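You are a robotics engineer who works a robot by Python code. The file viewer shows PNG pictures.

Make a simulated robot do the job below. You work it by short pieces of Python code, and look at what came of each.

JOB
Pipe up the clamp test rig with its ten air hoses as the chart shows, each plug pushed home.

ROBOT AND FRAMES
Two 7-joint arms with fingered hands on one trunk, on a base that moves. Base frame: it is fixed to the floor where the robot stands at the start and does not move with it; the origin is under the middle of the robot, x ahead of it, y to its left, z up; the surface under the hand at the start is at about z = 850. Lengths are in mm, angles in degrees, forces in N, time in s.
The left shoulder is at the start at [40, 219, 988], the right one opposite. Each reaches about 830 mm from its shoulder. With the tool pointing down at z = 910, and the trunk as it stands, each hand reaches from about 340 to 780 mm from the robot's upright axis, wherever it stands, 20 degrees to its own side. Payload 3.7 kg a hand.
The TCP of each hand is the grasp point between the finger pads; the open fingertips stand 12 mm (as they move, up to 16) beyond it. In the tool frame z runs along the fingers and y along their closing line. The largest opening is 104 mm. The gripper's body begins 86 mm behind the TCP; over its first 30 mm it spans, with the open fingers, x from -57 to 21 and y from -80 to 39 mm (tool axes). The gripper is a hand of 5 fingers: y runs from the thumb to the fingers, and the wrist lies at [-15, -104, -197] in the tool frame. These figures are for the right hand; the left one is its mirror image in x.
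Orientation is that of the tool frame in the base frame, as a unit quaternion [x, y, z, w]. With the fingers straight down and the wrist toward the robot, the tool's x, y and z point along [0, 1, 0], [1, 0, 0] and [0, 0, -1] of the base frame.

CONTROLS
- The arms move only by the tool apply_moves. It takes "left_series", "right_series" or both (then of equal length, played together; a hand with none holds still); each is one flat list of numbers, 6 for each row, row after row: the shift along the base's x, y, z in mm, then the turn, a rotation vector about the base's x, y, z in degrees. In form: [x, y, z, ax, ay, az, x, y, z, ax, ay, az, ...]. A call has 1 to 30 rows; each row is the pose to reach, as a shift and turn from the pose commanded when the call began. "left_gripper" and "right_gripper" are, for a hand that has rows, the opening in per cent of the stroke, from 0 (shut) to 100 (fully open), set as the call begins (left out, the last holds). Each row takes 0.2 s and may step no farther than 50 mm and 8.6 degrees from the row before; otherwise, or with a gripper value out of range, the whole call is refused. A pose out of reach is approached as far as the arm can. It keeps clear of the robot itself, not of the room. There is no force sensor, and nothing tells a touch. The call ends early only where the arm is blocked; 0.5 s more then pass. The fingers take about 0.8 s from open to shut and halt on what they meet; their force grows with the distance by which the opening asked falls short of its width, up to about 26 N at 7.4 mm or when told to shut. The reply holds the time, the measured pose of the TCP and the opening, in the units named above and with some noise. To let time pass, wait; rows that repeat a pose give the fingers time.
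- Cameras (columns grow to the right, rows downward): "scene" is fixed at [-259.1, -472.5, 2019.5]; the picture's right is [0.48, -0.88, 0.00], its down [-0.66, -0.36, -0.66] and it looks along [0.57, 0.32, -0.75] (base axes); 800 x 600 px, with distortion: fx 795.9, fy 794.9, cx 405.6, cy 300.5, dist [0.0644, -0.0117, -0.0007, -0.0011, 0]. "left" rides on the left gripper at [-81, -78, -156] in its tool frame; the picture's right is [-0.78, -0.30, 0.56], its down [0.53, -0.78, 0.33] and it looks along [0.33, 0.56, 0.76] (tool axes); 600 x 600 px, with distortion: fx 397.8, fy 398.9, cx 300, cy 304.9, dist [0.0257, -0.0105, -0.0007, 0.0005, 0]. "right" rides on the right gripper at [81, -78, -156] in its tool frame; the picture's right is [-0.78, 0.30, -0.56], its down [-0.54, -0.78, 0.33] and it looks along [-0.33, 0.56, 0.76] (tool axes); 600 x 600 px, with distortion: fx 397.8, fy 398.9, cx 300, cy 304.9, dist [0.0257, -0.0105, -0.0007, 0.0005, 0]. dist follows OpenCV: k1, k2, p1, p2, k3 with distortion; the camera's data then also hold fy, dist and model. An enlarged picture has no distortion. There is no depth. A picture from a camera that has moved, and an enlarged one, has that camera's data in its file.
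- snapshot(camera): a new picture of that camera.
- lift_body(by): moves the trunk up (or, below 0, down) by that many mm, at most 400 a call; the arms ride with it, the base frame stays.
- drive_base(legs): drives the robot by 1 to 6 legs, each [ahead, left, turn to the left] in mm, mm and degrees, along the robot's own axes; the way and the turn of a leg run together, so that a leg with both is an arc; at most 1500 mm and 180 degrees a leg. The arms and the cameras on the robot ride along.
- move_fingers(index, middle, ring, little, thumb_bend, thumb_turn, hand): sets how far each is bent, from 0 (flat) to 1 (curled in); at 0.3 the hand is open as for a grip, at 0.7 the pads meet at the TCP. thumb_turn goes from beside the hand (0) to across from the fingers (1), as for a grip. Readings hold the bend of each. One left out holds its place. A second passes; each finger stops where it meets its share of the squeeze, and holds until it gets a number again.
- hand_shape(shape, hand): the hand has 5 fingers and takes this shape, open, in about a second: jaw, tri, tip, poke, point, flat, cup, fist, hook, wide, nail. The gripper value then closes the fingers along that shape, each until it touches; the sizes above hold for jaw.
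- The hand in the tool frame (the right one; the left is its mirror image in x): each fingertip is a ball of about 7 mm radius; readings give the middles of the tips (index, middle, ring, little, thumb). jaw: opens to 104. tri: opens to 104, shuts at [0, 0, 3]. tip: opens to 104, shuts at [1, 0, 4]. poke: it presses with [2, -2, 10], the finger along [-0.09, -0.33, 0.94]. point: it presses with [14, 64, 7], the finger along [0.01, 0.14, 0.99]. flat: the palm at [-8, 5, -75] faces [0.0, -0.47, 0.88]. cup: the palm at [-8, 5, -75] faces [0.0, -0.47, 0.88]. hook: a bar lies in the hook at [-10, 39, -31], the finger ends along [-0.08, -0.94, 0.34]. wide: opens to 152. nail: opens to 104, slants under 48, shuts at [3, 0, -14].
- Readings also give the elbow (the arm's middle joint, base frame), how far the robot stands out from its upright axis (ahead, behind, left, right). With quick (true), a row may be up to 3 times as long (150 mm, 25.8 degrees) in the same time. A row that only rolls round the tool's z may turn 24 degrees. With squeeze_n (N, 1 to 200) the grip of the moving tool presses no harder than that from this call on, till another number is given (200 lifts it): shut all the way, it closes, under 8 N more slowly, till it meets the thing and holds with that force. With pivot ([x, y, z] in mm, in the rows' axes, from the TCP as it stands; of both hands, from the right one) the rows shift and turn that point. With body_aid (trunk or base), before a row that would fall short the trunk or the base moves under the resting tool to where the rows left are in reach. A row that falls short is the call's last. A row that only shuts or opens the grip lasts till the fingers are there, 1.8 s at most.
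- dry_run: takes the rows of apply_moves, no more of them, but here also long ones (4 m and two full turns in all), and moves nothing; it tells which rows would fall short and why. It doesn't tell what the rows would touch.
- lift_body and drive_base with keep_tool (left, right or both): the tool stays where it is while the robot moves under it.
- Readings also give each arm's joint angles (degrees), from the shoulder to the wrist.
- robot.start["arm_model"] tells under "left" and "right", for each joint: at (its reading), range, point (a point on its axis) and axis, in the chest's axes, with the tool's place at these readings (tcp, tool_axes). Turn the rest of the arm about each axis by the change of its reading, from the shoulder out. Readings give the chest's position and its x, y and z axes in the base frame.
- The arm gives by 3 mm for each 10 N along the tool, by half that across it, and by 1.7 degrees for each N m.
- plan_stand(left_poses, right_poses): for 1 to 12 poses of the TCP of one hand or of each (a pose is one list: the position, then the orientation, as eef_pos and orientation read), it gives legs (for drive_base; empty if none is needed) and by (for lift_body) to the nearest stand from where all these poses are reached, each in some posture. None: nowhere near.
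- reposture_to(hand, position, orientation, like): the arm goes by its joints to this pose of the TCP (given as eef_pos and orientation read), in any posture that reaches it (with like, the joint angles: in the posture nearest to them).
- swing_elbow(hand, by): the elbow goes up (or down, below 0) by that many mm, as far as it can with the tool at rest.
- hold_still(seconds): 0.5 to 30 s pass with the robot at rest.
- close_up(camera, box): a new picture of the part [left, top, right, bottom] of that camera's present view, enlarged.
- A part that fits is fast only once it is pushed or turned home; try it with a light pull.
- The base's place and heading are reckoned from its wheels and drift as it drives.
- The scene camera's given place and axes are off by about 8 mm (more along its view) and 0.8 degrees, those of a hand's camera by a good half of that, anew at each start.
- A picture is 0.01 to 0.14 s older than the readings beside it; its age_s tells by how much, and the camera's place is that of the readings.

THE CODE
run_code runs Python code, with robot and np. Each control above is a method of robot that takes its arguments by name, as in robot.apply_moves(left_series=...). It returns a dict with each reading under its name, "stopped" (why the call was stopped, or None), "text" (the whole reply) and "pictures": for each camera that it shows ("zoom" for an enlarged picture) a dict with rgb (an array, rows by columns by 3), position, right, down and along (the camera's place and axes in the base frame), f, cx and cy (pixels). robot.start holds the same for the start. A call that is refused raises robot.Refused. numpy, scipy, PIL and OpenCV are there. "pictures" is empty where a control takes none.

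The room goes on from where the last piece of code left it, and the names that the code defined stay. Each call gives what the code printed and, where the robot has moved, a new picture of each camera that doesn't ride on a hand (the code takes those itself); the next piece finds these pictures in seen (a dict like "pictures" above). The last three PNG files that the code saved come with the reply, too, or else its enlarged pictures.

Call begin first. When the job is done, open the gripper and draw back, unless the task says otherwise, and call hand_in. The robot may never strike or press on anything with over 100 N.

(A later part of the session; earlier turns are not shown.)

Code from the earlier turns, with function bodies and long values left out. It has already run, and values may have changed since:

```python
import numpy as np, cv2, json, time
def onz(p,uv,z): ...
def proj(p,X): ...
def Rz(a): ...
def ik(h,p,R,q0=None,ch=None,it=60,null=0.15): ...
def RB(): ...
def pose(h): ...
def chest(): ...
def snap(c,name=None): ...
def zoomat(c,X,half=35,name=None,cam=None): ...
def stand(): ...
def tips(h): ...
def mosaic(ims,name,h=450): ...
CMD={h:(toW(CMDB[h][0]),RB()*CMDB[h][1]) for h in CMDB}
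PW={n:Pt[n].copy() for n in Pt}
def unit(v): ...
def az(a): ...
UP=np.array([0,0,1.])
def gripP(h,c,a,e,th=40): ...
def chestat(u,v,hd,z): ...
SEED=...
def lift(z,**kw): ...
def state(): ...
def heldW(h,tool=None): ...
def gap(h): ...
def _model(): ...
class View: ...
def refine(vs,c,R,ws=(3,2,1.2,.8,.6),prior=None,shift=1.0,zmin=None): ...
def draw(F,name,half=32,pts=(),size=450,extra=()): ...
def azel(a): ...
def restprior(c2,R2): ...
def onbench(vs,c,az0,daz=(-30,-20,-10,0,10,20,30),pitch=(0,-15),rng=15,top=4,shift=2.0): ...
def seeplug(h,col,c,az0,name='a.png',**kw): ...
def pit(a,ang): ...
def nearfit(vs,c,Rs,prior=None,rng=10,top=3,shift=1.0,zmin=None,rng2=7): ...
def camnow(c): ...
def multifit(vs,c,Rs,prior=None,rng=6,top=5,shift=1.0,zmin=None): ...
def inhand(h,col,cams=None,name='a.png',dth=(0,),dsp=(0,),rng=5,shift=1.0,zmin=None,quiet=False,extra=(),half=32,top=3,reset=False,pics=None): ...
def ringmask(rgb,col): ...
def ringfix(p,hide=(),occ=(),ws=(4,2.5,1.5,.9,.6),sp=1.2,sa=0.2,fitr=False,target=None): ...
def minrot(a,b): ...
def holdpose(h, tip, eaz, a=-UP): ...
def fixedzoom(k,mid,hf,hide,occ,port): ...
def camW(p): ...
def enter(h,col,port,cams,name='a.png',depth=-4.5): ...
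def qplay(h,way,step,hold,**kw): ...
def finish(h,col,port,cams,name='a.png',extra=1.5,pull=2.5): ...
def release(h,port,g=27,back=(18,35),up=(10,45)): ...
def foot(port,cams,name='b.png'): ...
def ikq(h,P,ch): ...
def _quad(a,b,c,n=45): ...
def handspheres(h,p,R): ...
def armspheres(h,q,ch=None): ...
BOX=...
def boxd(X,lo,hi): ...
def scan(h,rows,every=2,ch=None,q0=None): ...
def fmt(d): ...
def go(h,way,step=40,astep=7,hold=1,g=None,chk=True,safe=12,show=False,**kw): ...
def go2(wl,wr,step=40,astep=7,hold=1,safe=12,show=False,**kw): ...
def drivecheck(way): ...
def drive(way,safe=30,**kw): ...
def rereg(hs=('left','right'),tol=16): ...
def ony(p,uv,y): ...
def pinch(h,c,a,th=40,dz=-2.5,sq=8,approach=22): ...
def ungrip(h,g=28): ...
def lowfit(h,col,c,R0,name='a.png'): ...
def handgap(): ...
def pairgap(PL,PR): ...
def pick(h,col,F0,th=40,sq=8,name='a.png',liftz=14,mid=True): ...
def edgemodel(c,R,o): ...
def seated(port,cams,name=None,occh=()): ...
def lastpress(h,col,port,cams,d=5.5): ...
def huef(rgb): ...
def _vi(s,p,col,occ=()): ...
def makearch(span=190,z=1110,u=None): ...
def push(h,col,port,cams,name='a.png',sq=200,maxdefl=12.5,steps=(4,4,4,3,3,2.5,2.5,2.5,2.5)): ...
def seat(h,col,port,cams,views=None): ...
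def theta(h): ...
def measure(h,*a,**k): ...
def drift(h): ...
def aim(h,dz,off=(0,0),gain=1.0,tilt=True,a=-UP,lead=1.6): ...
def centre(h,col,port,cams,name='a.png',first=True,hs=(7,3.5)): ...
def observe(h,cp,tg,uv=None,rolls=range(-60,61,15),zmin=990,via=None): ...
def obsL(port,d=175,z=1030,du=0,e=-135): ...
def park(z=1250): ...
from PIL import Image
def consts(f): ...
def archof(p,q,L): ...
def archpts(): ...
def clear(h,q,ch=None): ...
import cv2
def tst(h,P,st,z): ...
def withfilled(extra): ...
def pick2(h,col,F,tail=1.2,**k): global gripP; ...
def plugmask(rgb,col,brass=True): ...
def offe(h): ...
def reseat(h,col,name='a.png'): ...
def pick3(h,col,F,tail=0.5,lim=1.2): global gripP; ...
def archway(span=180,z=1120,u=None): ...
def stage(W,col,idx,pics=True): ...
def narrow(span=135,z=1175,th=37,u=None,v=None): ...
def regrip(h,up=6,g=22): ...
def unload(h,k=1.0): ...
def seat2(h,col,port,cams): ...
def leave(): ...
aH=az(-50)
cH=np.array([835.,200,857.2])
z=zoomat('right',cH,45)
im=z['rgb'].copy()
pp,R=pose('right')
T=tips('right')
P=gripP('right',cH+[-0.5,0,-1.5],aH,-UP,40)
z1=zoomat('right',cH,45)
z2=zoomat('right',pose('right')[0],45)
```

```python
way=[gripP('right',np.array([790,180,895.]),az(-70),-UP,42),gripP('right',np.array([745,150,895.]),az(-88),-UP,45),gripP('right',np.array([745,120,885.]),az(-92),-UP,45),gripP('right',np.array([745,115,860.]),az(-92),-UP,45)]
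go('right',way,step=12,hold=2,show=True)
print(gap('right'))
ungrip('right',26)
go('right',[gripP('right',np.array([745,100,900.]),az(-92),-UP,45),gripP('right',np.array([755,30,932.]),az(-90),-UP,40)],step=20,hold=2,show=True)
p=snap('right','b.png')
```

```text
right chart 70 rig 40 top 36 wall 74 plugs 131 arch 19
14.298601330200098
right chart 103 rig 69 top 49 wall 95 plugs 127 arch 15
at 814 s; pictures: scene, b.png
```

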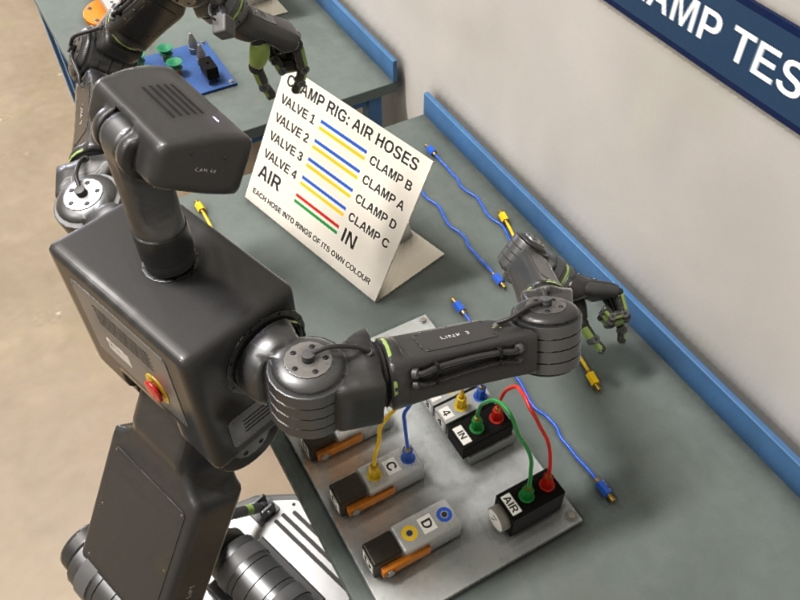

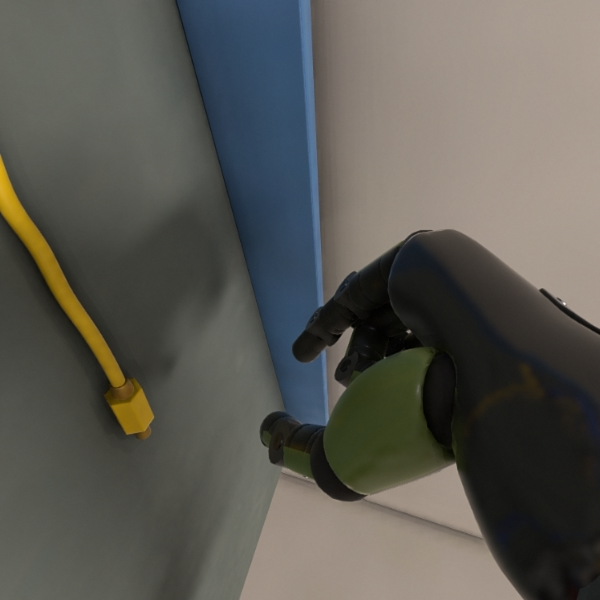

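```python
c=onz(p,(130,407),857.2); tp=onz(p,(144,434),857.2); print(c,azel(tp-c))
F=seeplug('right','y',c,-95)
a=unit(F['a']*[1,1,0])
for st in (tuple(stand()),(92,150,17),(92,120,17),(92,120,10),(100,100,10),(92,100,20)):
    print(np.round(st),tst('right',gripP('right',F['c'],a,-UP,39),st,1225))
```

```text
[724.02  20.37 857.2 ] [-101.57    0.  ]
plug [724.11  21.26 857.64] az,el [-102.83    0.24] spin -4 inl 103 [117] sh []
   rel GP [-29.46  -7.95 -75.23] meas-cmd [-1.43 -0.78  0.86]
[ 90. 199.  18.] [  81   22 -123   62 -131   91 -110] e0 m24 el[ 511   -3 1166] chart 172 rig 81 top 26 wall 115 plugs 107 arch 30
[ 92 150  17] [  79   13 -123   54 -128   92 -112] e0 m23 el[ 506   -8 1157] chart 172 rig 81 top 26 wall 115 plugs 102 arch 23
[ 92 120  17] [  78    7 -122   47 -127   92 -114] e0 m23 el[ 499   -9 1148] chart 172 rig 81 top 26 wall 115 plugs 98 arch 15
[ 92 120  10] [  73   -6 -120   29 -130   87 -123] e0 m17 el[ 458   14 1127] chart 172 rig 81 top 26 wall 115 plugs 85 arch -27
[100 100  10] [  72   -9 -119   26 -130   88 -124] e0 m14 el[ 458   11 1123] chart 172 rig 81 top 26 wall 115 plugs 83 arch -28
[ 92 100  20] [  78    9 -122   48 -126   93 -113] e0 m22 el[ 508  -15 1149] chart 172 rig 81 top 26 wall 115 plugs 99 arch 22
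at 814 s; pictures: a.png
```

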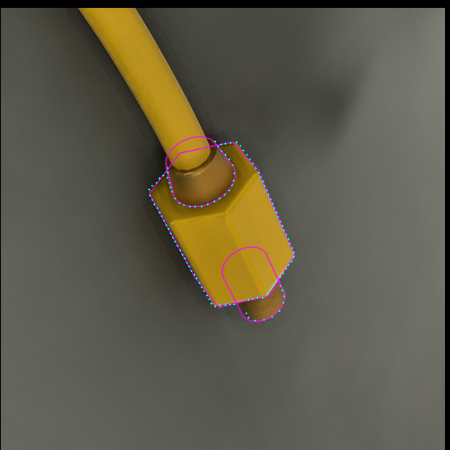

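```python
go('right',[gripP('right',F['c']+[0,0,70],a,-UP,40)],g=28,step=20,hold=2,show=True)
F=seeplug('right','y',F['c'],azel(a)[0])
pick3('right','y',F,tail=2.0)
```

```text
right chart 173 rig 87 top 99 wall 105 plugs 150 arch 64
plug [724.71  20.   857.66] az,el [-102.77   -0.04] spin -5 inl 99 [113] sh []
   rel GP [  2.82   0.27 -70.73] meas-cmd [-2.2  -1.54  0.76]
  bias [-0.25  0.64 -0.04] moved [ 0.29  1.29 -0.4 ] [-102.52   -0.04] inl 100 [104]
  dz -1.5 plug-tips: up -0.5 across 0.3 along -0.6 defl [ 0.3  -0.95  1.93] inl 87 [100]
  gap 25.5 -> 28.2
821 right c [ 0.77 -1.    4.11] th 39.8 side 2.2 spin -18 off e 0.8 al 0.1 gap 28.2 | tilt [-10.72 -56.28] inl 45 [48] sh []
  offe (0.8411712164531842, 0.09378840055136618)
gap 26.3
at 822 s; pictures: scene, a.png
```

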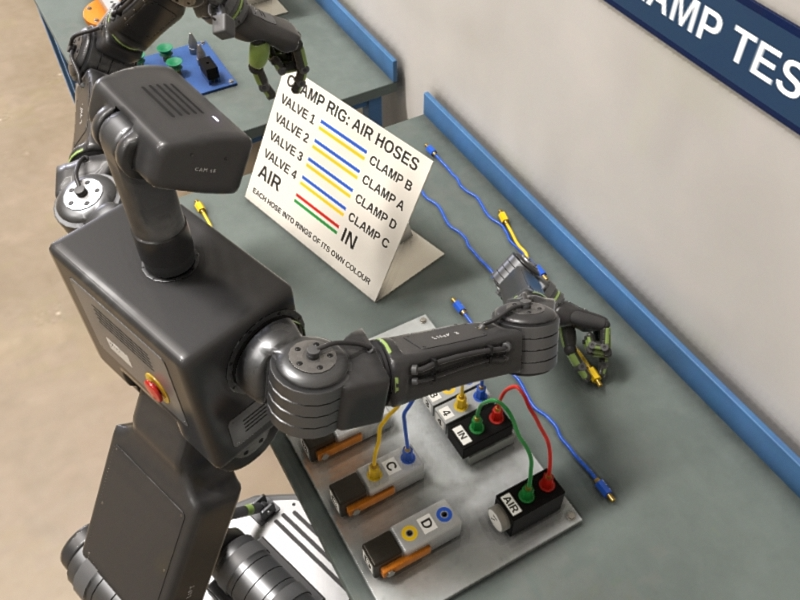

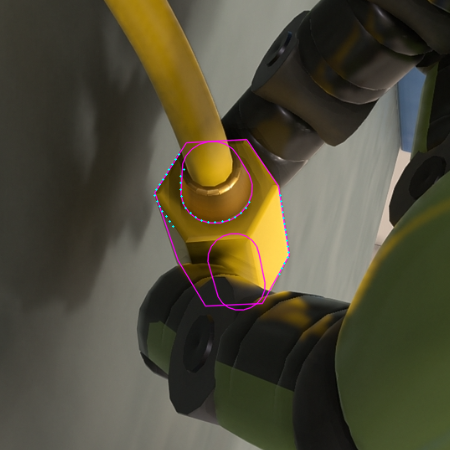

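```python
zoomat('scene',np.array([805,380,860.]),110,'a.png')
a,e=pit(az(-92),10)
go('right',[gripP('right',np.array([722,10,886.]),a,e,39)],step=10,astep=4,show=True)
def towto(h,target,hd):
    s=stand(); p=heldW(h,CMD[h])[0]; r=Rz(hd-s[2]).apply(np.r_[p[:2]-s[:2],0]); return (target[0]-r[0],target[1]-r[1],hd)
for hd in (6,8,10): print(towto('right',(700,-215),hd))
```

```text
right chart 180 rig 83 top 48 wall 117 plugs 109 arch 38
(np.float64(120.56662841026935), np.float64(97.78740871008421), 6)
(np.float64(110.00348042561461), np.float64(77.37493403081618), 8)
(np.float64(100.15915231806446), np.float64(56.606245531337606), 10)
at 823 s; pictures: scene, a.png
```

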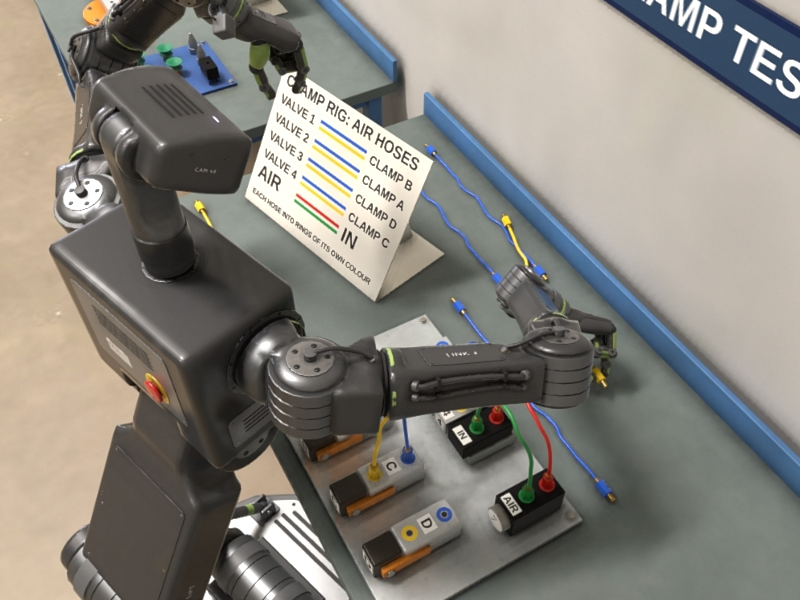

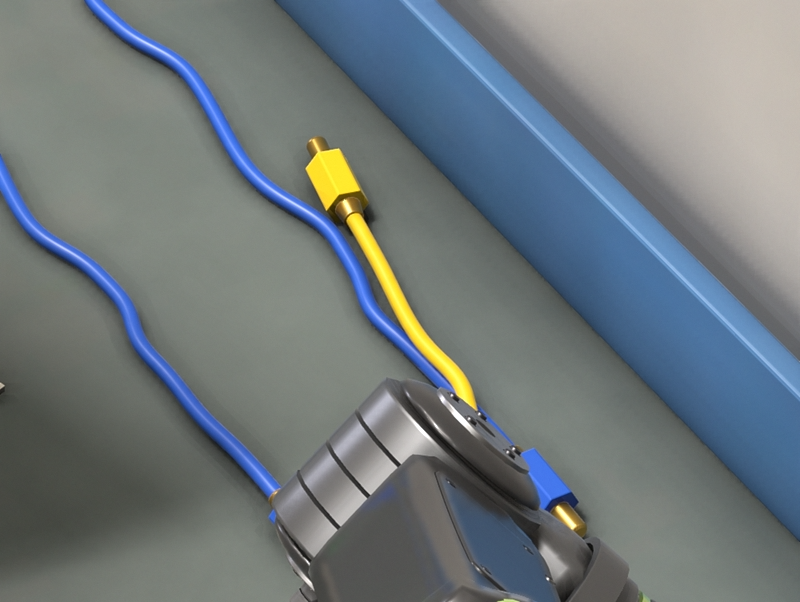

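```python
drive([towto('right',(700,-215),9.5)],safe=15)
print(gap('right'))
lift(1195,keep_tool='right')
drive([(105,70,-5)],safe=5,keep_tool='right')
state(); print(gap('right'), heldW('right')[0],azel(heldW('right')[1].apply([0,0,1])))
zs=zoomat('scene',np.array([770,250,860.]),110,'a.png')
```

```text
drive chart 200 rig 82 top 67 wall 114 plugs 100 arch 43
stand [104.88  64.08   9.37]
25.266776604861963
drive chart 184 rig 71 top 68 wall 140 plugs 76 arch 44
stand [105.44  69.16  -5.13]
stand [105.44  69.16  -5.13] chest z 1194.9000000000005
left [ 501.55  234.99 1249.2 ] cmd [ 501.75  233.69 1250.19] q [ 102.8   54.4  -49.1  116.2   96.7 -103.3   39.5] open 26.1 elbow [ 374.79  512.07 1252.6 ]
right [ 696.37 -215.61  888.2 ] cmd [ 696.88 -215.65  887.95] q [  84.3   19.7 -109.5   72.1 -140.7   83.7 -122.1] open 9.3 elbow [ 414.73 -268.47 1156.6 ]
25.87759648808212 [ 694.99 -217.49  884.59] [-98.35  -9.5 ]
at 835 s; pictures: scene, a.png
```

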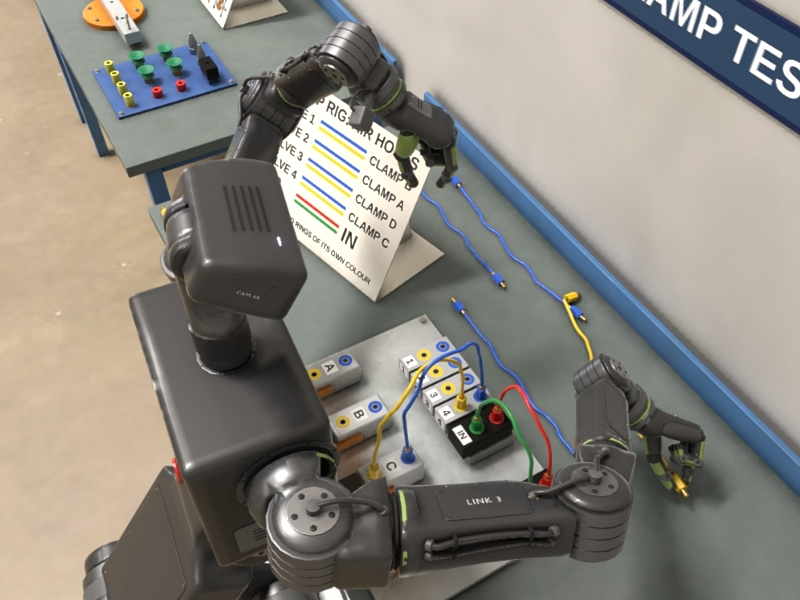

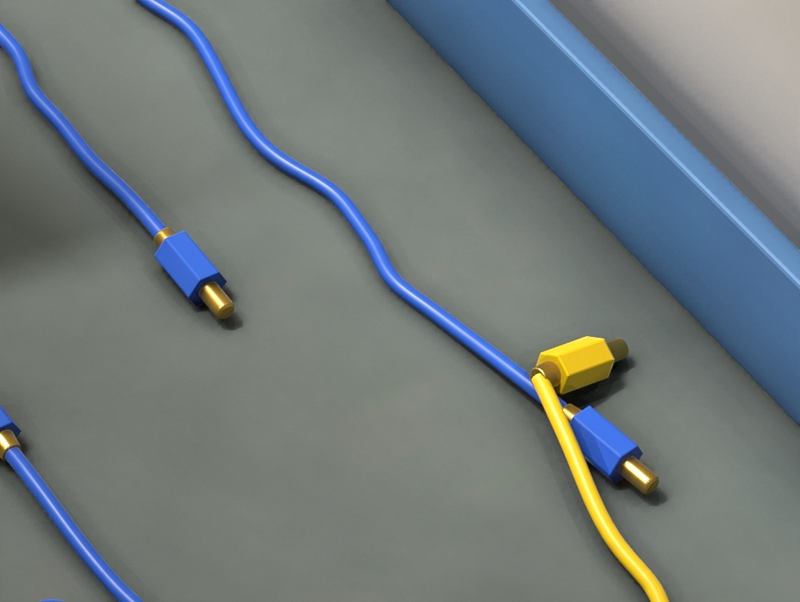

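```python
for uv in ((540,375),(575,460),(600,520),(630,560),(660,598)): print(onz(zs,uv,854))
print('blue plug',onz(zs,(607,442),857.2),'yellow plug',onz(zs,(575,362),859))
sc=snap('scene')
cH=onz(zs,(625,553),854); d=unit(onz(zs,(600,520),854)-onz(zs,(660,598),854)); print(cH,azel(d)); cH[2]=857.2
aH=az(80)
for dz,th in ((0,40),(30,40),(100,45)):
    P=gripP('left',cH+[0,0,dz],aH,-UP,th); print(tst('left',P,stand(),1195),round(pairgap(P,CMD['right'])))
for th in (60,80):
    P=gripP('left',cH,aH,-UP,th); print(th,tst('left',P,stand(),1195),round(pairgap(P,CMD['right'])))
```

```text
[796.17 199.83 854.  ]
[782.56 161.13 854.  ]
[773.32 134.56 854.  ]
[771.35 114.88 854.  ]
[769.96  96.22 854.  ]
blue plug [795.59 160.32 857.2 ] yellow plug [807.74 195.46 859.  ]
[771.77 118.26 854.  ] [84.99  0.  ]
[ 68  -6 -90  38  13 -80  38] e0 m17 el[ 454  202 1080] chart 169 rig 52 top 29 wall 86 plugs 57 arch 15 -39
[ 72  -4 -91  44  17 -84  38] e0 m19 el[ 463  215 1097] chart 160 rig 54 top 59 wall 86 plugs 81 arch 26 -27
[ 82   2 -94  56  31 -88  39] e0 m25 el[ 482  246 1152] chart 147 rig 83 top 133 wall 85 plugs 143 arch 71 -27
60 [ 72   6 -88  55  28 -74  46] e0 m29 el[ 471  272 1097] chart 112 rig 49 top 44 wall 82 plugs 104 arch 67 -27
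80 [ 71  17 -83  63  39 -63  48] e0 m40 el[ 468  330 1097] chart 79 rig 45 top 51 wall 78 plugs 141 arch 115 30
at 835 s; pictures: none, as the robot has not moved
```

```python
aH=az(84)
way=[gripP('left',cH+[-130,60,330],aH,-UP,90),gripP('left',cH+[-10,10,170],aH,-UP,90),gripP('left',cH+[0,0,35],aH,-UP,90)]
print([round(pairgap(w,CMD['right'])) for w in way], round(pairgap(gripP('left',cH+[-40,0,55],aH,-UP,90),CMD['right'])))
go('left',way,g=20,show=True,hold=3)
def tipmarks(h,c,name='a.png',z=853.5,half=45):
    zz=zoomat(h,c,half); im=zz['rgb'].copy(); pp,R=pose(h); T=tips(h)
    for t in (T[0],T[4]):
        X=pp+R.apply(t); print(X); uv=proj(zz,X*[1,1,0]+[0,0,z]); cv2.circle(im,(int(uv[0]),int(uv[1])),4,(255,0,255),-1)
    Image.fromarray(im).save('/tmp/'+name); return zz
zz=tipmarks('left',cH)
```

```text
[235, 130, 63] 54
left chart 84 rig 55 top 87 wall 77 plugs 174 arch 138
[785.89 118.82 889.74]
[751.96 122.11 891.46]
at 839 s; pictures: scene, a.png
```

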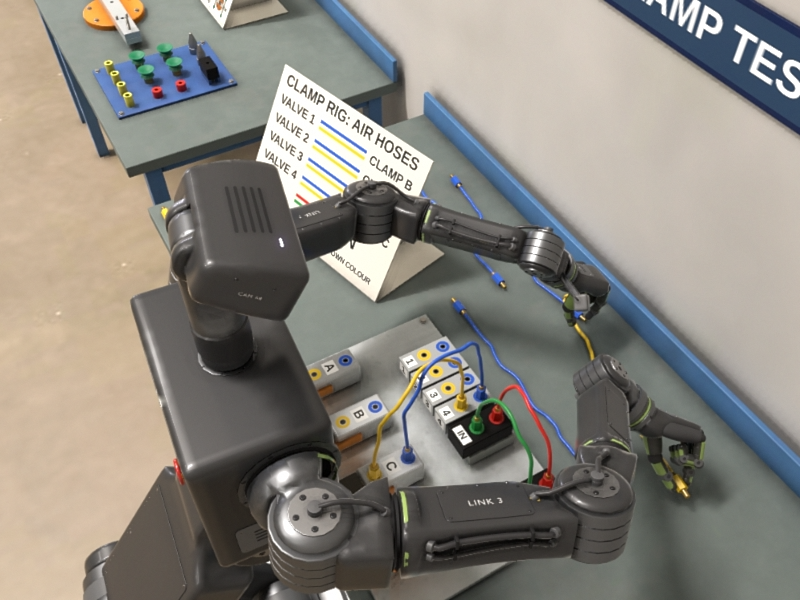

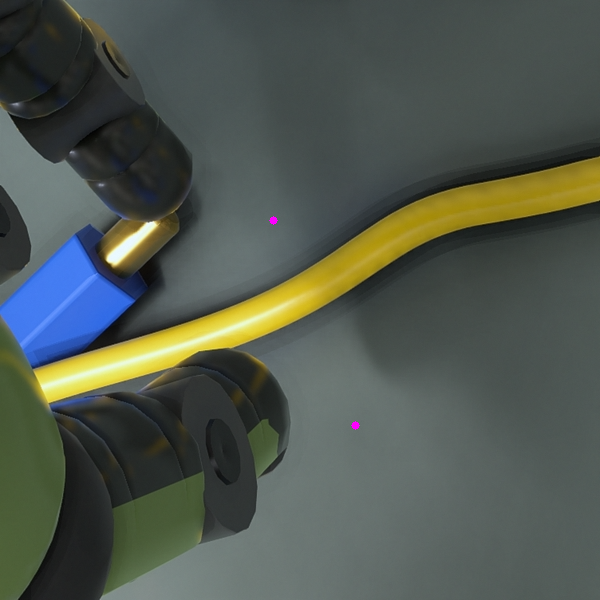

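```python
c2=cH+[4,-5,0]
P=gripP('left',c2+[0,0,-1.5],aH,-UP,90)
go('left',[gripP('left',c2+[0,0,14],aH,-UP,90),P],step=7,hold=3)
print('defl',pose('left')[0]-CMD['left'][0])
qplay('left',[(None,None)],3,5,left_gripper=0,squeeze_n=7)
print(gap('left'))
go('left',[(P[0]+[-2,0,20],None),(P[0]+[-4,-4,75],None)],step=9,hold=2)
z1=zoomat('scene',np.array([780,160,890.]),80)
go('left',[(P[0]+[-45,0,75],None)],step=9,hold=2)
z2=zoomat('scene',np.array([780,160,890.]),80); z3=snap('left')
mosaic([z1['rgb'],z2['rgb'],z3['rgb']],'a.png',500); print(gap('left'),gap('right'))
```

```text
defl [ 0.53 -0.11  2.1 ]
15.709232953903255
15.411035007422443 24.97478728638144
at 848 s; pictures: scene, a.png
```

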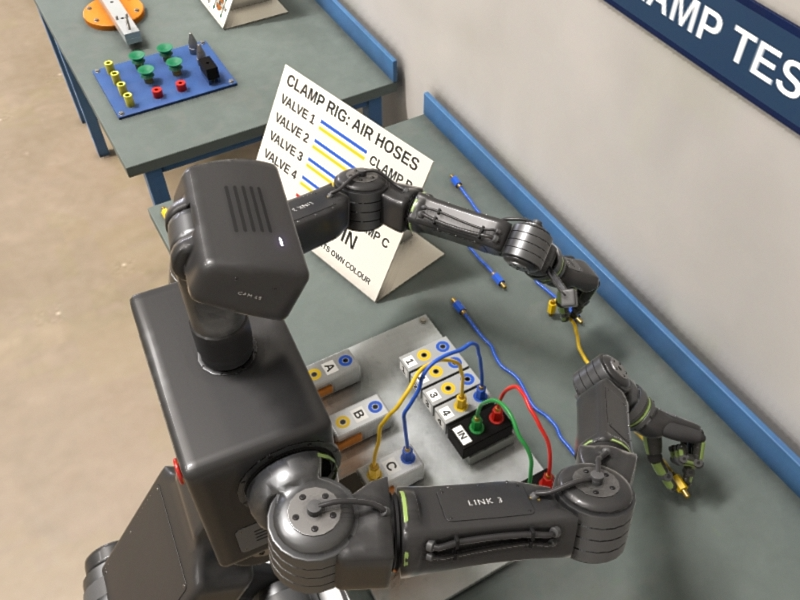

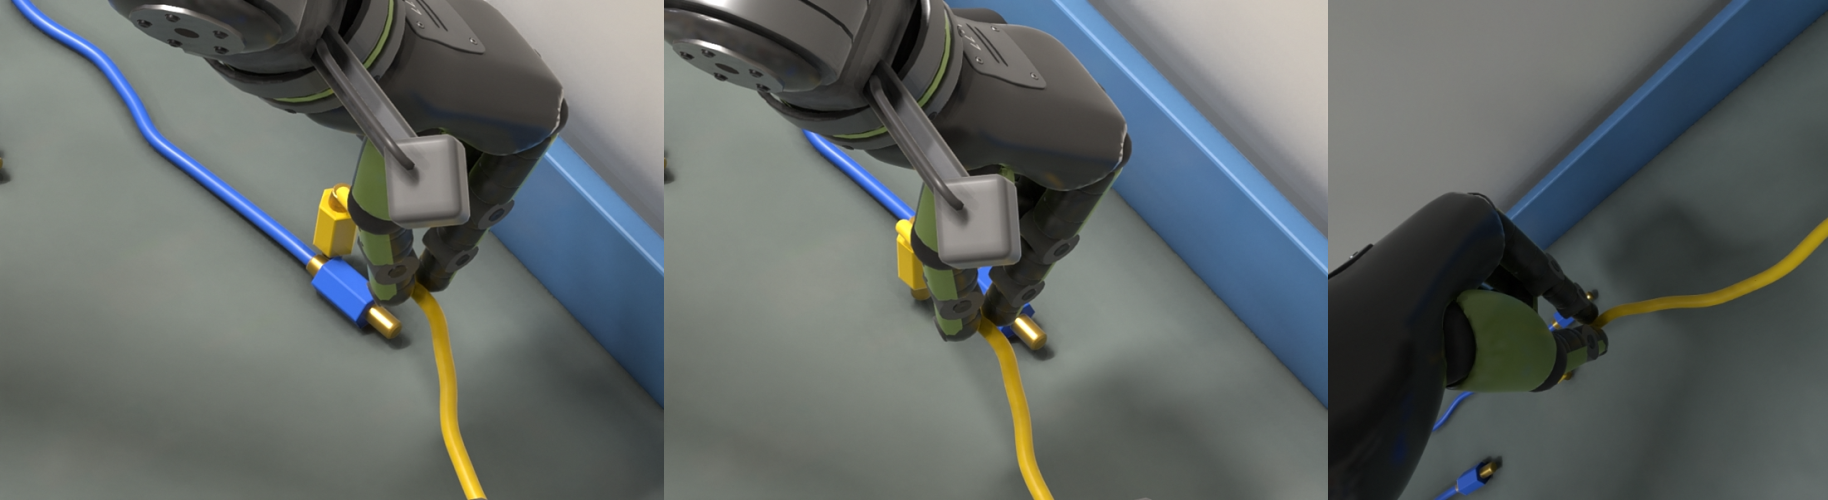

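```python
l=CMD['left'][0]; r=CMD['right'][0]
go2([(l+[-8,32,0],None),(l+[-8,30,-30],None),(l+[-8,12,-55],None),(l+[-8,6,-71],None)],[(r+[0,30,0],None),(r+[0,28,0],None),(r+[0,10,0],None),(r+[0,4,0],None)],step=9,hold=2,show=True)
ungrip('left',26)
l=CMD['left'][0]
go('left',[(l+[0,0,50],None),gripP('left',l+[5,70,110],aH,-UP,65)],step=20,hold=2,show=True)
p=snap('left','b.png'); print(gap('right'))
```

```text
left chart 73 rig 92 top 54 wall 120 plugs 118 arch 90
right chart 381 rig 102 top 65 wall 146 plugs 96 arch 28
left chart 75 rig 95 top 71 wall 124 plugs 129 arch 94
24.752575623558855
at 857 s; pictures: scene, b.png
```

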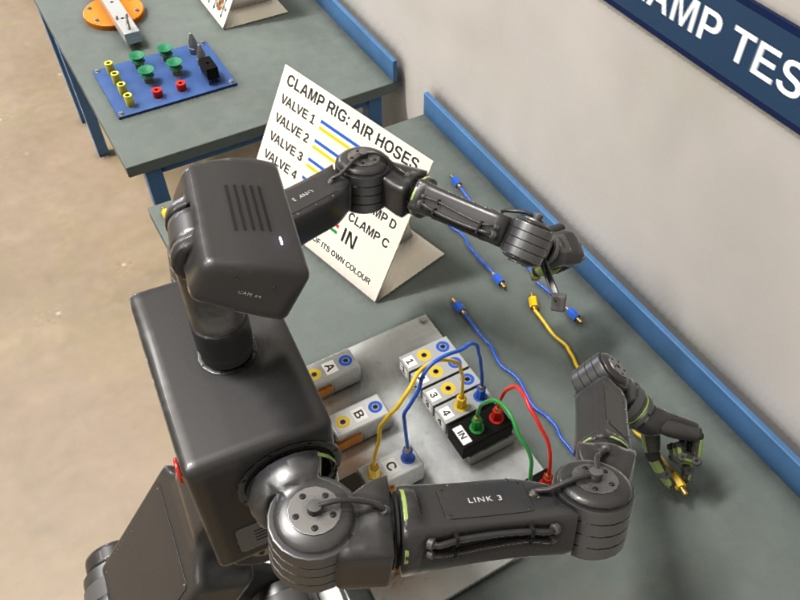

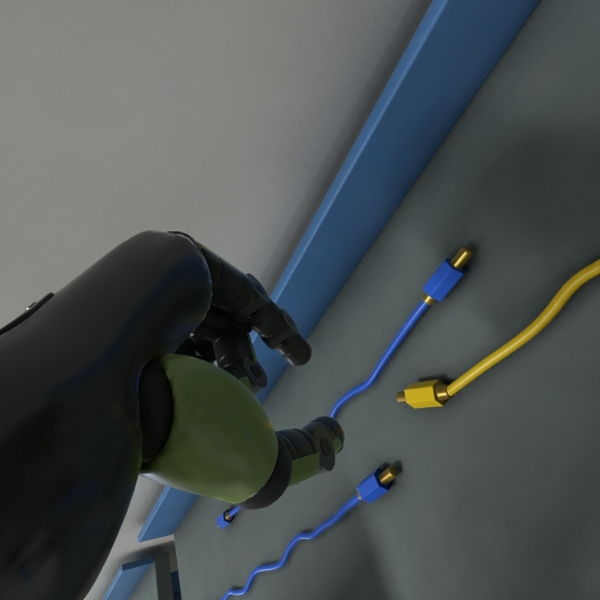

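```python
c=onz(p,(426,394),857.2); print(c)
go('right',[(CMD['right'][0]+[0,-16,0],None)],step=6,hold=2)
F=seeplug('left','y',c+[-3,-14,0],70)
a=unit(F['a']*[1,1,0])
for dz in (0,70):
    P=gripP('left',F['c']+[0,0,dz],a,-UP,39); print(tst('left',P,stand(),1195),round(pairgap(P,CMD['right'])))
```

```text
[738.65 219.56 857.2 ]
plug [737.14 205.32 857.49] az,el [78.89 -0.26] spin -3 inl 103 [128] sh []
   rel GP [  10.04   15.09 -115.76] meas-cmd [-0.67  0.95 -0.15]
[ 69  15 -94  70  15 -89  44] e0 m26 el[ 463  323 1082] chart 79 rig 59 top 26 wall 121 plugs 53 arch 46 50
[ 80  18 -99  78  25 -93  44] e0 m22 el[ 477  335 1137] chart 88 rig 83 top 96 wall 121 plugs 84 arch 52 40
at 858 s; pictures: scene, a.png
```

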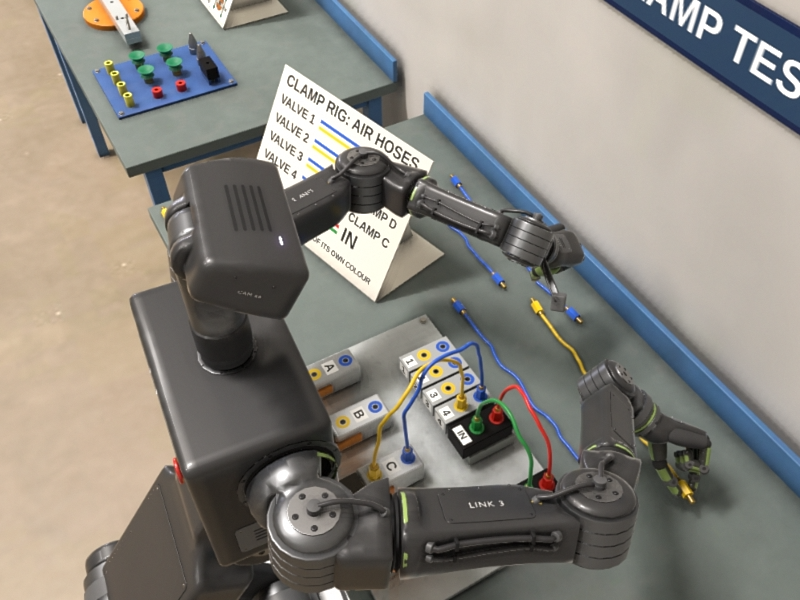

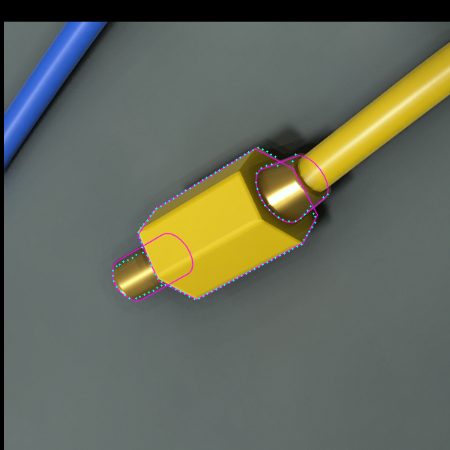

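```python
go('left',[gripP('left',F['c']+[0,0,70],a,-UP,40)],g=28,step=20,hold=2,show=True)
F=seeplug('left','y',F['c'],azel(a)[0])
pick3('left','y',F,tail=2.0)
inhand('right','y',dth=(-8,0,8),dsp=(-10,0,10),name='c.png')
```

```text
left chart 91 rig 84 top 99 wall 121 plugs 85 arch 54
plug [737.54 204.36 857.53] az,el [79.12 -0.37] spin 3 inl 102 [107] sh []
   rel GP [  0.07  -0.78 -69.74] meas-cmd [ 0.32 -0.19 -0.24]
  bias [ 0.8   1.14 -1.55] moved [ 0.25 -1.01 -0.54] [78.02 -0.51] inl 84 [91]
  dz -1.5 plug-tips: up -0.6 across 1.1 along 1.3 defl [-0.02  0.02  2.24] inl 53 [66]
  gap 26.3 -> 25.5
866 left c [-0.39 -1.09  4.41] th 43.2 side 0.0 spin 9 off e 0.2 al 0.7 gap 25.5 | tilt [10.75 56.12] inl 47 [47] sh []
  offe (0.15146971104029908, 0.6927277141062539)
gap 24.8
867 right c [ 1.69 -0.03  3.29] th 52.7 side -0.1 spin -11 off e 0.2 al -0.4 gap 25.9 | tilt [-10.5  -56.24] inl 45 [45] sh []
at 867 s; pictures: scene, a.png, c.png
```

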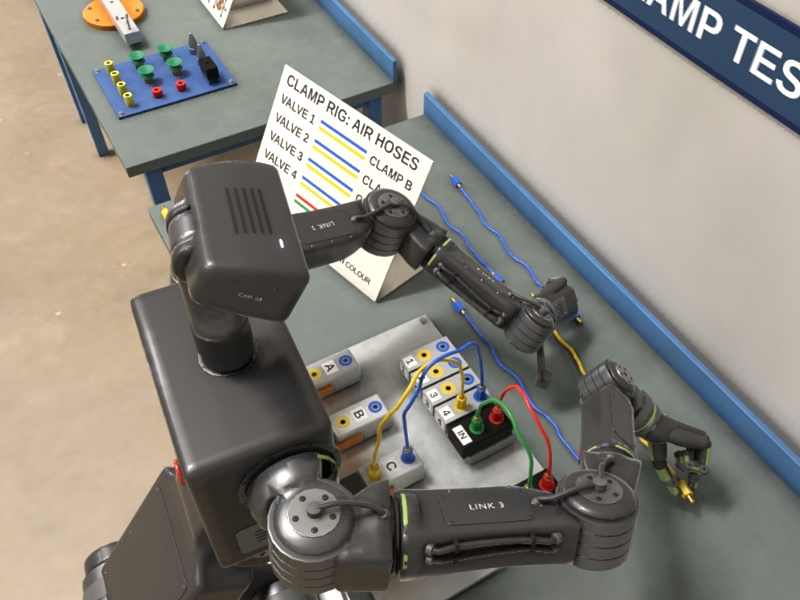

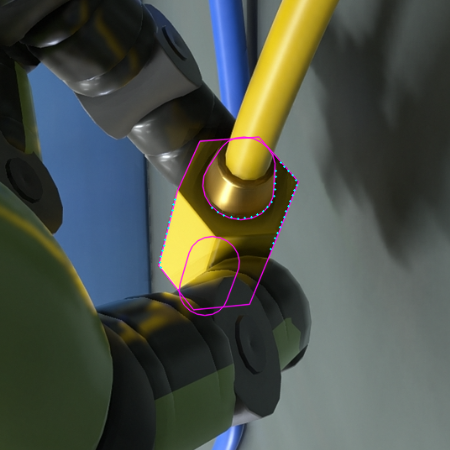

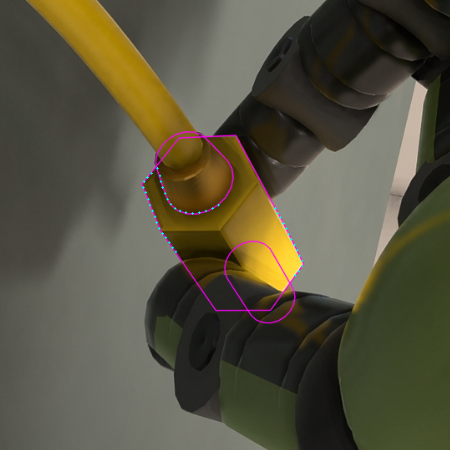

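```python
W=archway(span=170,z=1130)
stage(W,'y',[0,1,2]); 
ok=min(gap('left'),gap('right'))>21 and stage(W,'y',[3,4])
inhand('left','y',['left','right'],dth=(-8,0,8),dsp=(-10,0,10),shift=2,name='a.png')
inhand('right','y',['right','left'],dth=(-16,-8,0,8),dsp=(-10,0,10),shift=2,name='b.png')
```

```text
[54, 96, 139, 181, 159]
0 True [26.1 25.9]
1 True [24.4 25.9]
2 True [24.5 25.9]
3 True [24.5 25.9]
4 True [24.5 26.3]
875 left c [-1.05 -0.65  4.97] th 42.5 side -2.8 spin 9 off e 1.3 al 0.6 gap 24.5 | tilt [-3.26  3.44] inl 88 [47, 51] sh [-0.92  0.53]
875 right c [ 4.05 -0.45  2.03] th 48.4 side 1.8 spin -8 off e 1.2 al -3.5 gap 26.3 | tilt [ 1.54 -9.32] inl 90 [64, 35] sh [ 0.9 -0.9]
at 875 s; pictures: scene, c.png, a.png, b.png
```

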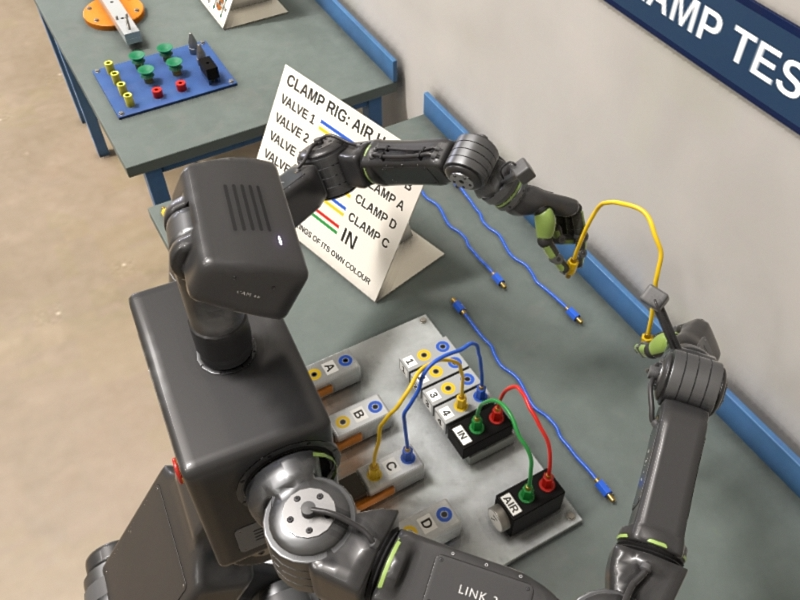

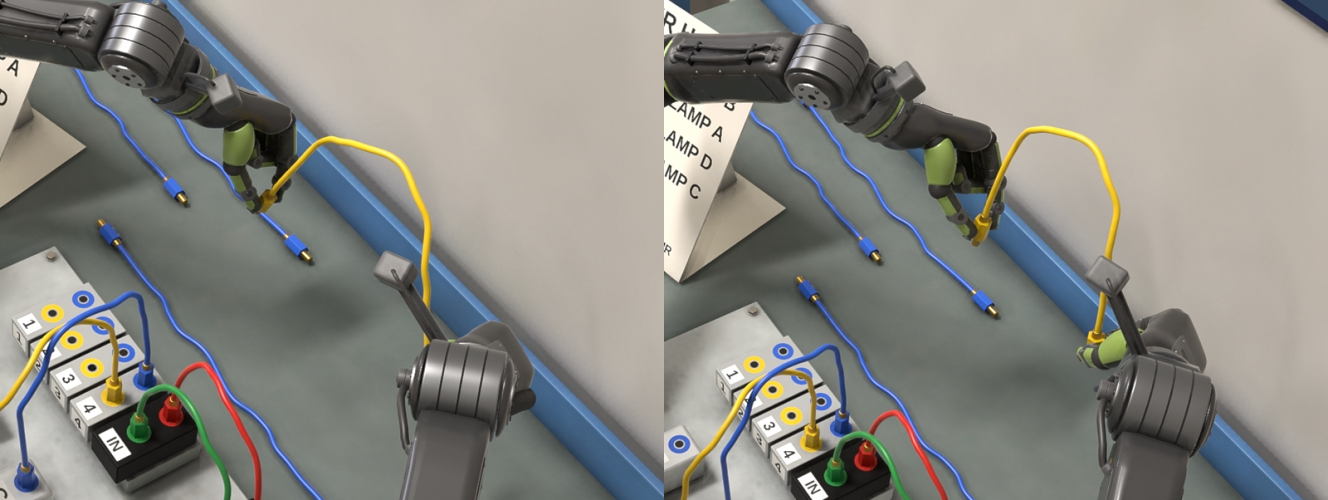

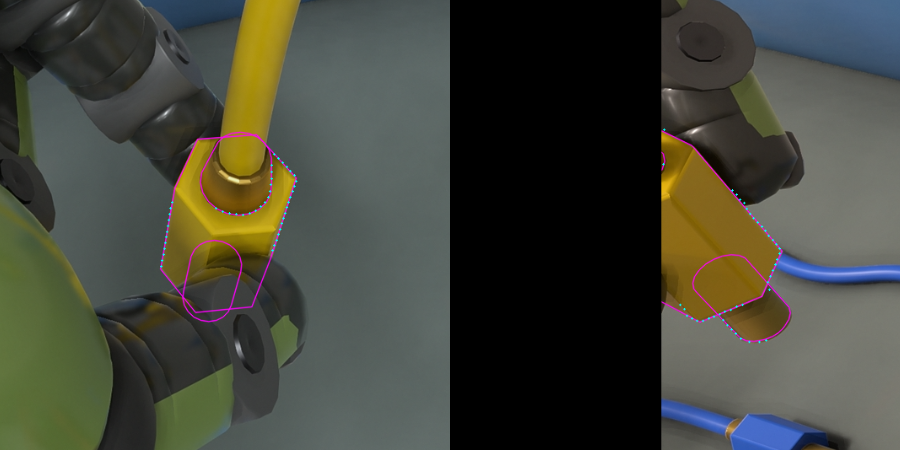

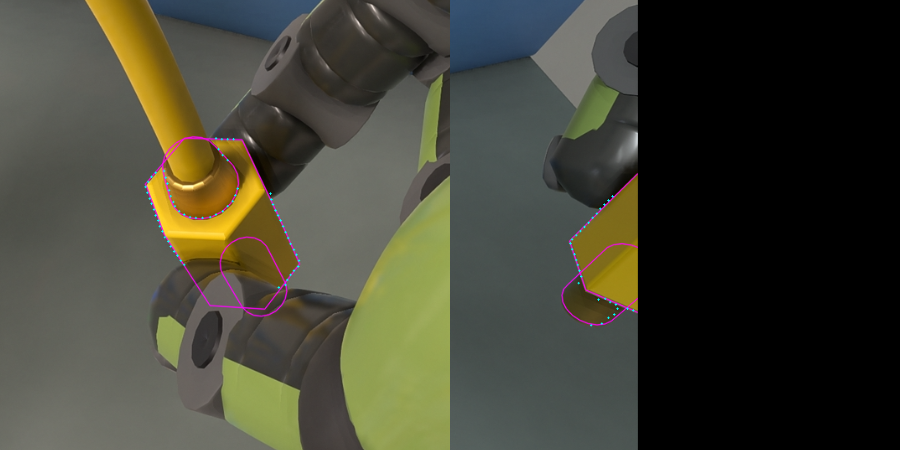

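```python
def brief(h,P,st,z):
    ch=chestat(*st,z); q,e,m=ik(h,*P,q0=SEED[h][0],ch=ch); d=clear(h,q,ch)
    return '%s e%.0f m%.0f a%.0f c%.0f r%.0f p%.0f t%.0f w%.0f'%(h[0],e,m,d['arch'],d['chart'],d['rig'],d['plugs'],d['top'],d['wall'])
for st in ((-170,60,-20),(-170,20,-15),(-170,30,-20),(-190,60,-25)):
    print(st,brief('left',holdpose('left',PW['3y']+[0,0,-10],-103),st,1130),'|',brief('right',holdpose('right',[350,-55,1010],70),st,1130),'|',brief('right',holdpose('right',PW['Dy']+[0,0,-10],75),st,1130),'|',brief('left',obsL('Dy',d=200,z=1050),st,1130))
print()
st=(-170,60,-20)
for d,z,du,e in ((175,1030,0,-135),(200,1050,0,-135),(175,1030,-60,-120),(150,1030,-80,-110),(200,1080,-30,-120)):
    print(d,z,du,e,brief('left',obsL('Dy',d=d,z=z,du=du,e=e),st,1130))
```

```text
(-170, 60, -20) l e0 m52 a34 c162 r9 p27 t92 w372 | r e0 m39 a68 c481 r116 p114 t182 w378 | r e0 m30 a102 c500 r5 p96 t65 w353 | l e0 m32 a61 c276 r142 p132 t188 w523
(-170, 20, -15) l e0 m57 a34 c162 r9 p27 t92 w372 | r e0 m35 a68 c481 r116 p114 t182 w352 | r e0 m23 a102 c500 r5 p96 t65 w327 | l e0 m37 a61 c276 r142 p132 t183 w523
(-170, 30, -20) l e0 m52 a34 c162 r9 p27 t92 w372 | r e0 m38 a68 c481 r116 p114 t182 w364 | r e0 m27 a102 c500 r5 p96 t65 w338 | l e0 m33 a61 c276 r142 p132 t202 w523
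(-190, 60, -25) l e0 m53 a34 c162 r9 p27 t92 w372 | r e0 m45 a68 c481 r116 p114 t182 w397 | r e0 m37 a102 c500 r5 p96 t65 w366 | l e0 m33 a61 c276 r142 p132 t207 w523

175 1030 0 -135 l e0 m31 a37 c276 r122 p102 t176 w523
200 1050 0 -135 l e0 m32 a61 c276 r142 p132 t188 w523
175 1030 -60 -120 l e0 m8 a61 c346 r122 p109 t194 w595
150 1030 -80 -110 l e10 m0 a54 c338 r124 p107 t194 w619
200 1080 -30 -120 l e0 m17 a78 c332 r172 p160 t224 w565
at 875 s; pictures: none, as the robot has not moved
```

```python
def both(col,dth=(-8,0,8)):
    inhand('left',col,['left','right'],dth=dth,dsp=(-10,0,10),shift=2,name='a.png')
    inhand('right',col,['right','left'],dth=dth,dsp=(-10,0,10),shift=2,name='b.png')
def lower(z=1130):
    dz=chest()[0][2]-z
    go2([(CMD['left'][0]+[0,0,dz],None)],[(CMD['right'][0]+[0,0,dz],None)],step=25)
    lift(z)
narrow(u=680,v=0,z=1180)
drive([(-170,70,-5),(-170,55,-20)])
lower(1130)
print(gap('left'),gap('right'))
rereg(); both('y')
```

```text
left chart 102 rig 238 top 240 wall 170 plugs 235 arch 167
right chart 483 rig 255 top 292 wall 170 plugs 236 arch 171
drive chart 106 rig 216 top 266 wall 168 plugs 231 arch 76
stand [-164.4    55.42  -20.13]
24.453220646777797 25.33988950252151
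reg [['Db'], ['Dy', 'Db', '3y', '3b']] [ 0.92 -1.45  4.95] res 0.55
883 left c [ 0.64 -0.66  4.74] th 39.3 side -3.2 spin 9 off e -0.2 al 1.6 gap 24.5 | tilt [-2.5   3.17] inl 114 [47, 68] sh [-0.84  0.22]
883 right c [-0.03 -0.72  4.  ] th 46.6 side -0.9 spin -6 off e 0.0 al 0.9 gap 25.3 | tilt [-3.06 -9.08] inl 118 [46, 82] sh [ 1.82 -0.69]
at 884 s; pictures: scene, a.png, b.png
```

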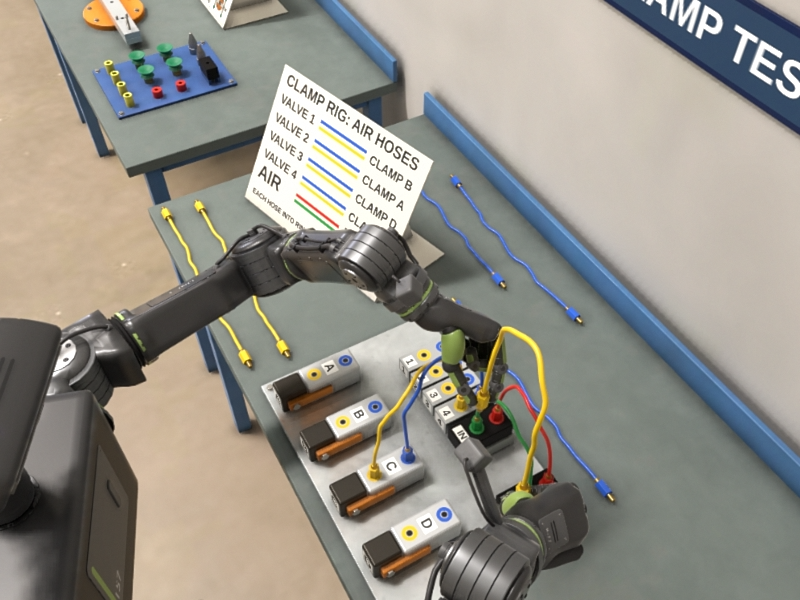

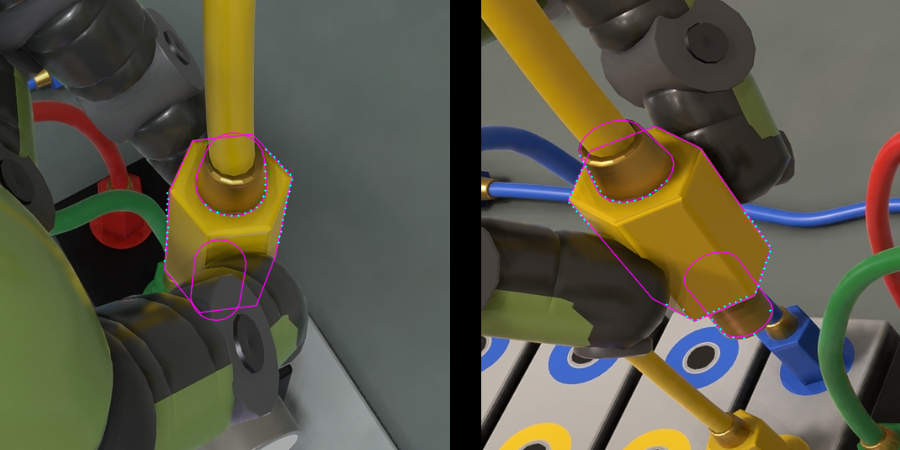

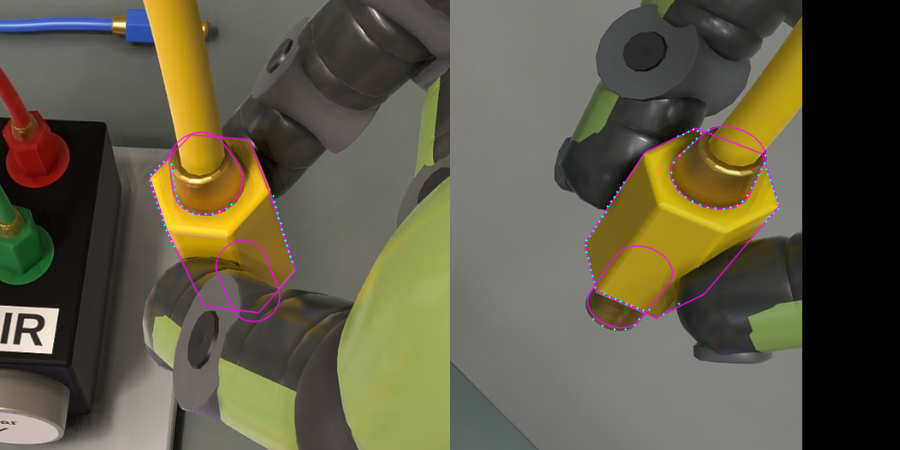

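```python
port='3y'; h='left'; col='y'; cams=['left','right']
wl=[holdpose('left',[465,108,1155],-105),holdpose('left',[467,108,1040],-103),holdpose('left',PW[port]+[0,3,35],-103)]
wr=[holdpose('right',[375,-20,1160],62),holdpose('right',[360,-40,1090],66),holdpose('right',[355,-45,1020],68)]
print([round(pairgap(a,b)) for a,b in zip(wl,wr)])
go2(wl,wr,step=22,hold=2,show=True)
M=measure(h,col,port,cams,dth=(-8,-4,0,4,8),dsp=(-10,0,10),top=3,rng=6)
```

```text
[142, 172, 178]
left chart 192 rig 55 top 139 wall 373 plugs 43 arch 35
right chart 473 rig 133 top 200 wall 354 plugs 120 arch 57
889 l 3y tip [ 1.    1.53 35.85] tilt [-1.1  0.4] | c [-0.51  0.33  4.9 ] th 39.7 side -4.3 spin 7 gap 24.5 inl 86 [45, 61] sh [-0.   0.3] rg [(487, 15), (506, 89)] defl [ 0.8 -0.5  0.2]
at 889 s; pictures: scene, a.png
```

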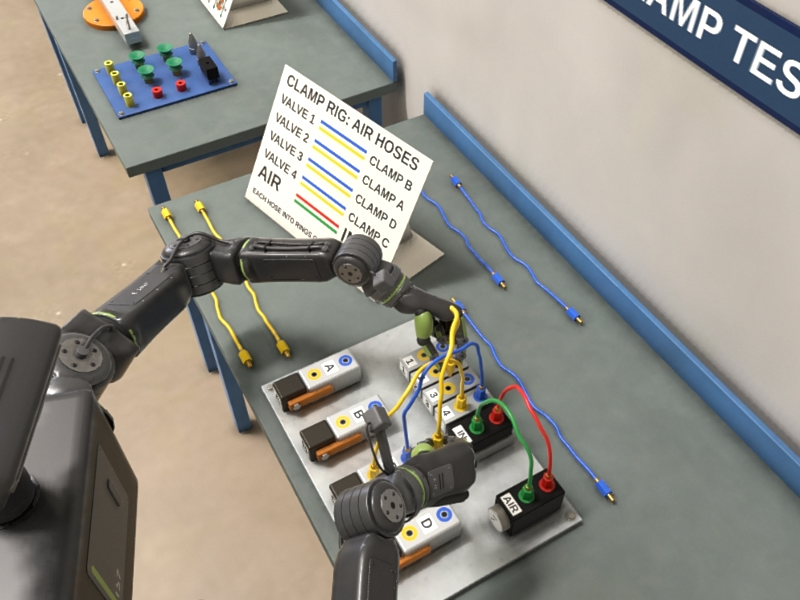

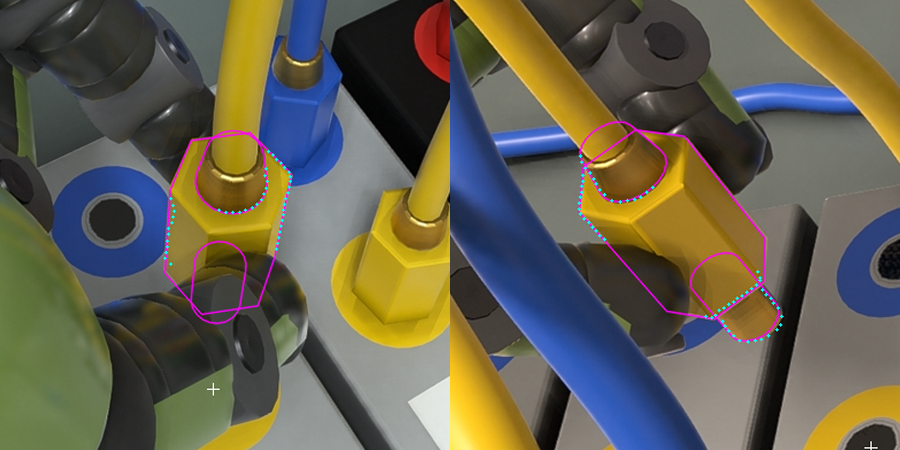

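```python
ok=centre(h,col,port,cams,first=False,hs=(14,6,3.2)); print(ok)
```

```text
890 l 3y tip [-0.56 -0.76 13.34] tilt [ 0.4 -0.7] | c [-0.52  0.54  4.87] th 39.2 side -3.8 spin 10 gap 24.5 inl 93 [48, 55] sh [-0.1  0.1] rg [(404, 0), (470, 72)] defl [-0.2 -0.9 -0.5]
891 l 3y tip [-0.3  -1.32  6.17] tilt [ 0.2 -0.1] | c [-0.46  0.62  5.  ] th 39.2 side -3.7 spin 9 gap 24.5 inl 99 [48, 62] sh [-0.2  0.1] rg [(378, 0), (466, 61)] defl [-0.6 -2.1 -0.2]
892 l 3y tip [0.66 1.43 3.3 ] tilt [0.  0.7] | c [-0.45  0.65  5.01] th 39.3 side -3.7 spin 9 gap 24.5 inl 98 [48, 64] sh [-0.2  0.1] rg [(372, 0), (457, 52)] defl [-0.  -1.  -0.1]
893 l 3y tip [0.12 0.58 2.73] tilt [-0.1  0.5] | c [-0.46  0.68  5.02] th 39.1 side -3.7 spin 10 gap 24.5 inl 91 [46, 62] sh [-0.1  0.1] rg [(364, 0), (465, 48)] defl [ 0.1 -0.4  0. ]
True
at 893 s; pictures: scene, a.png
```

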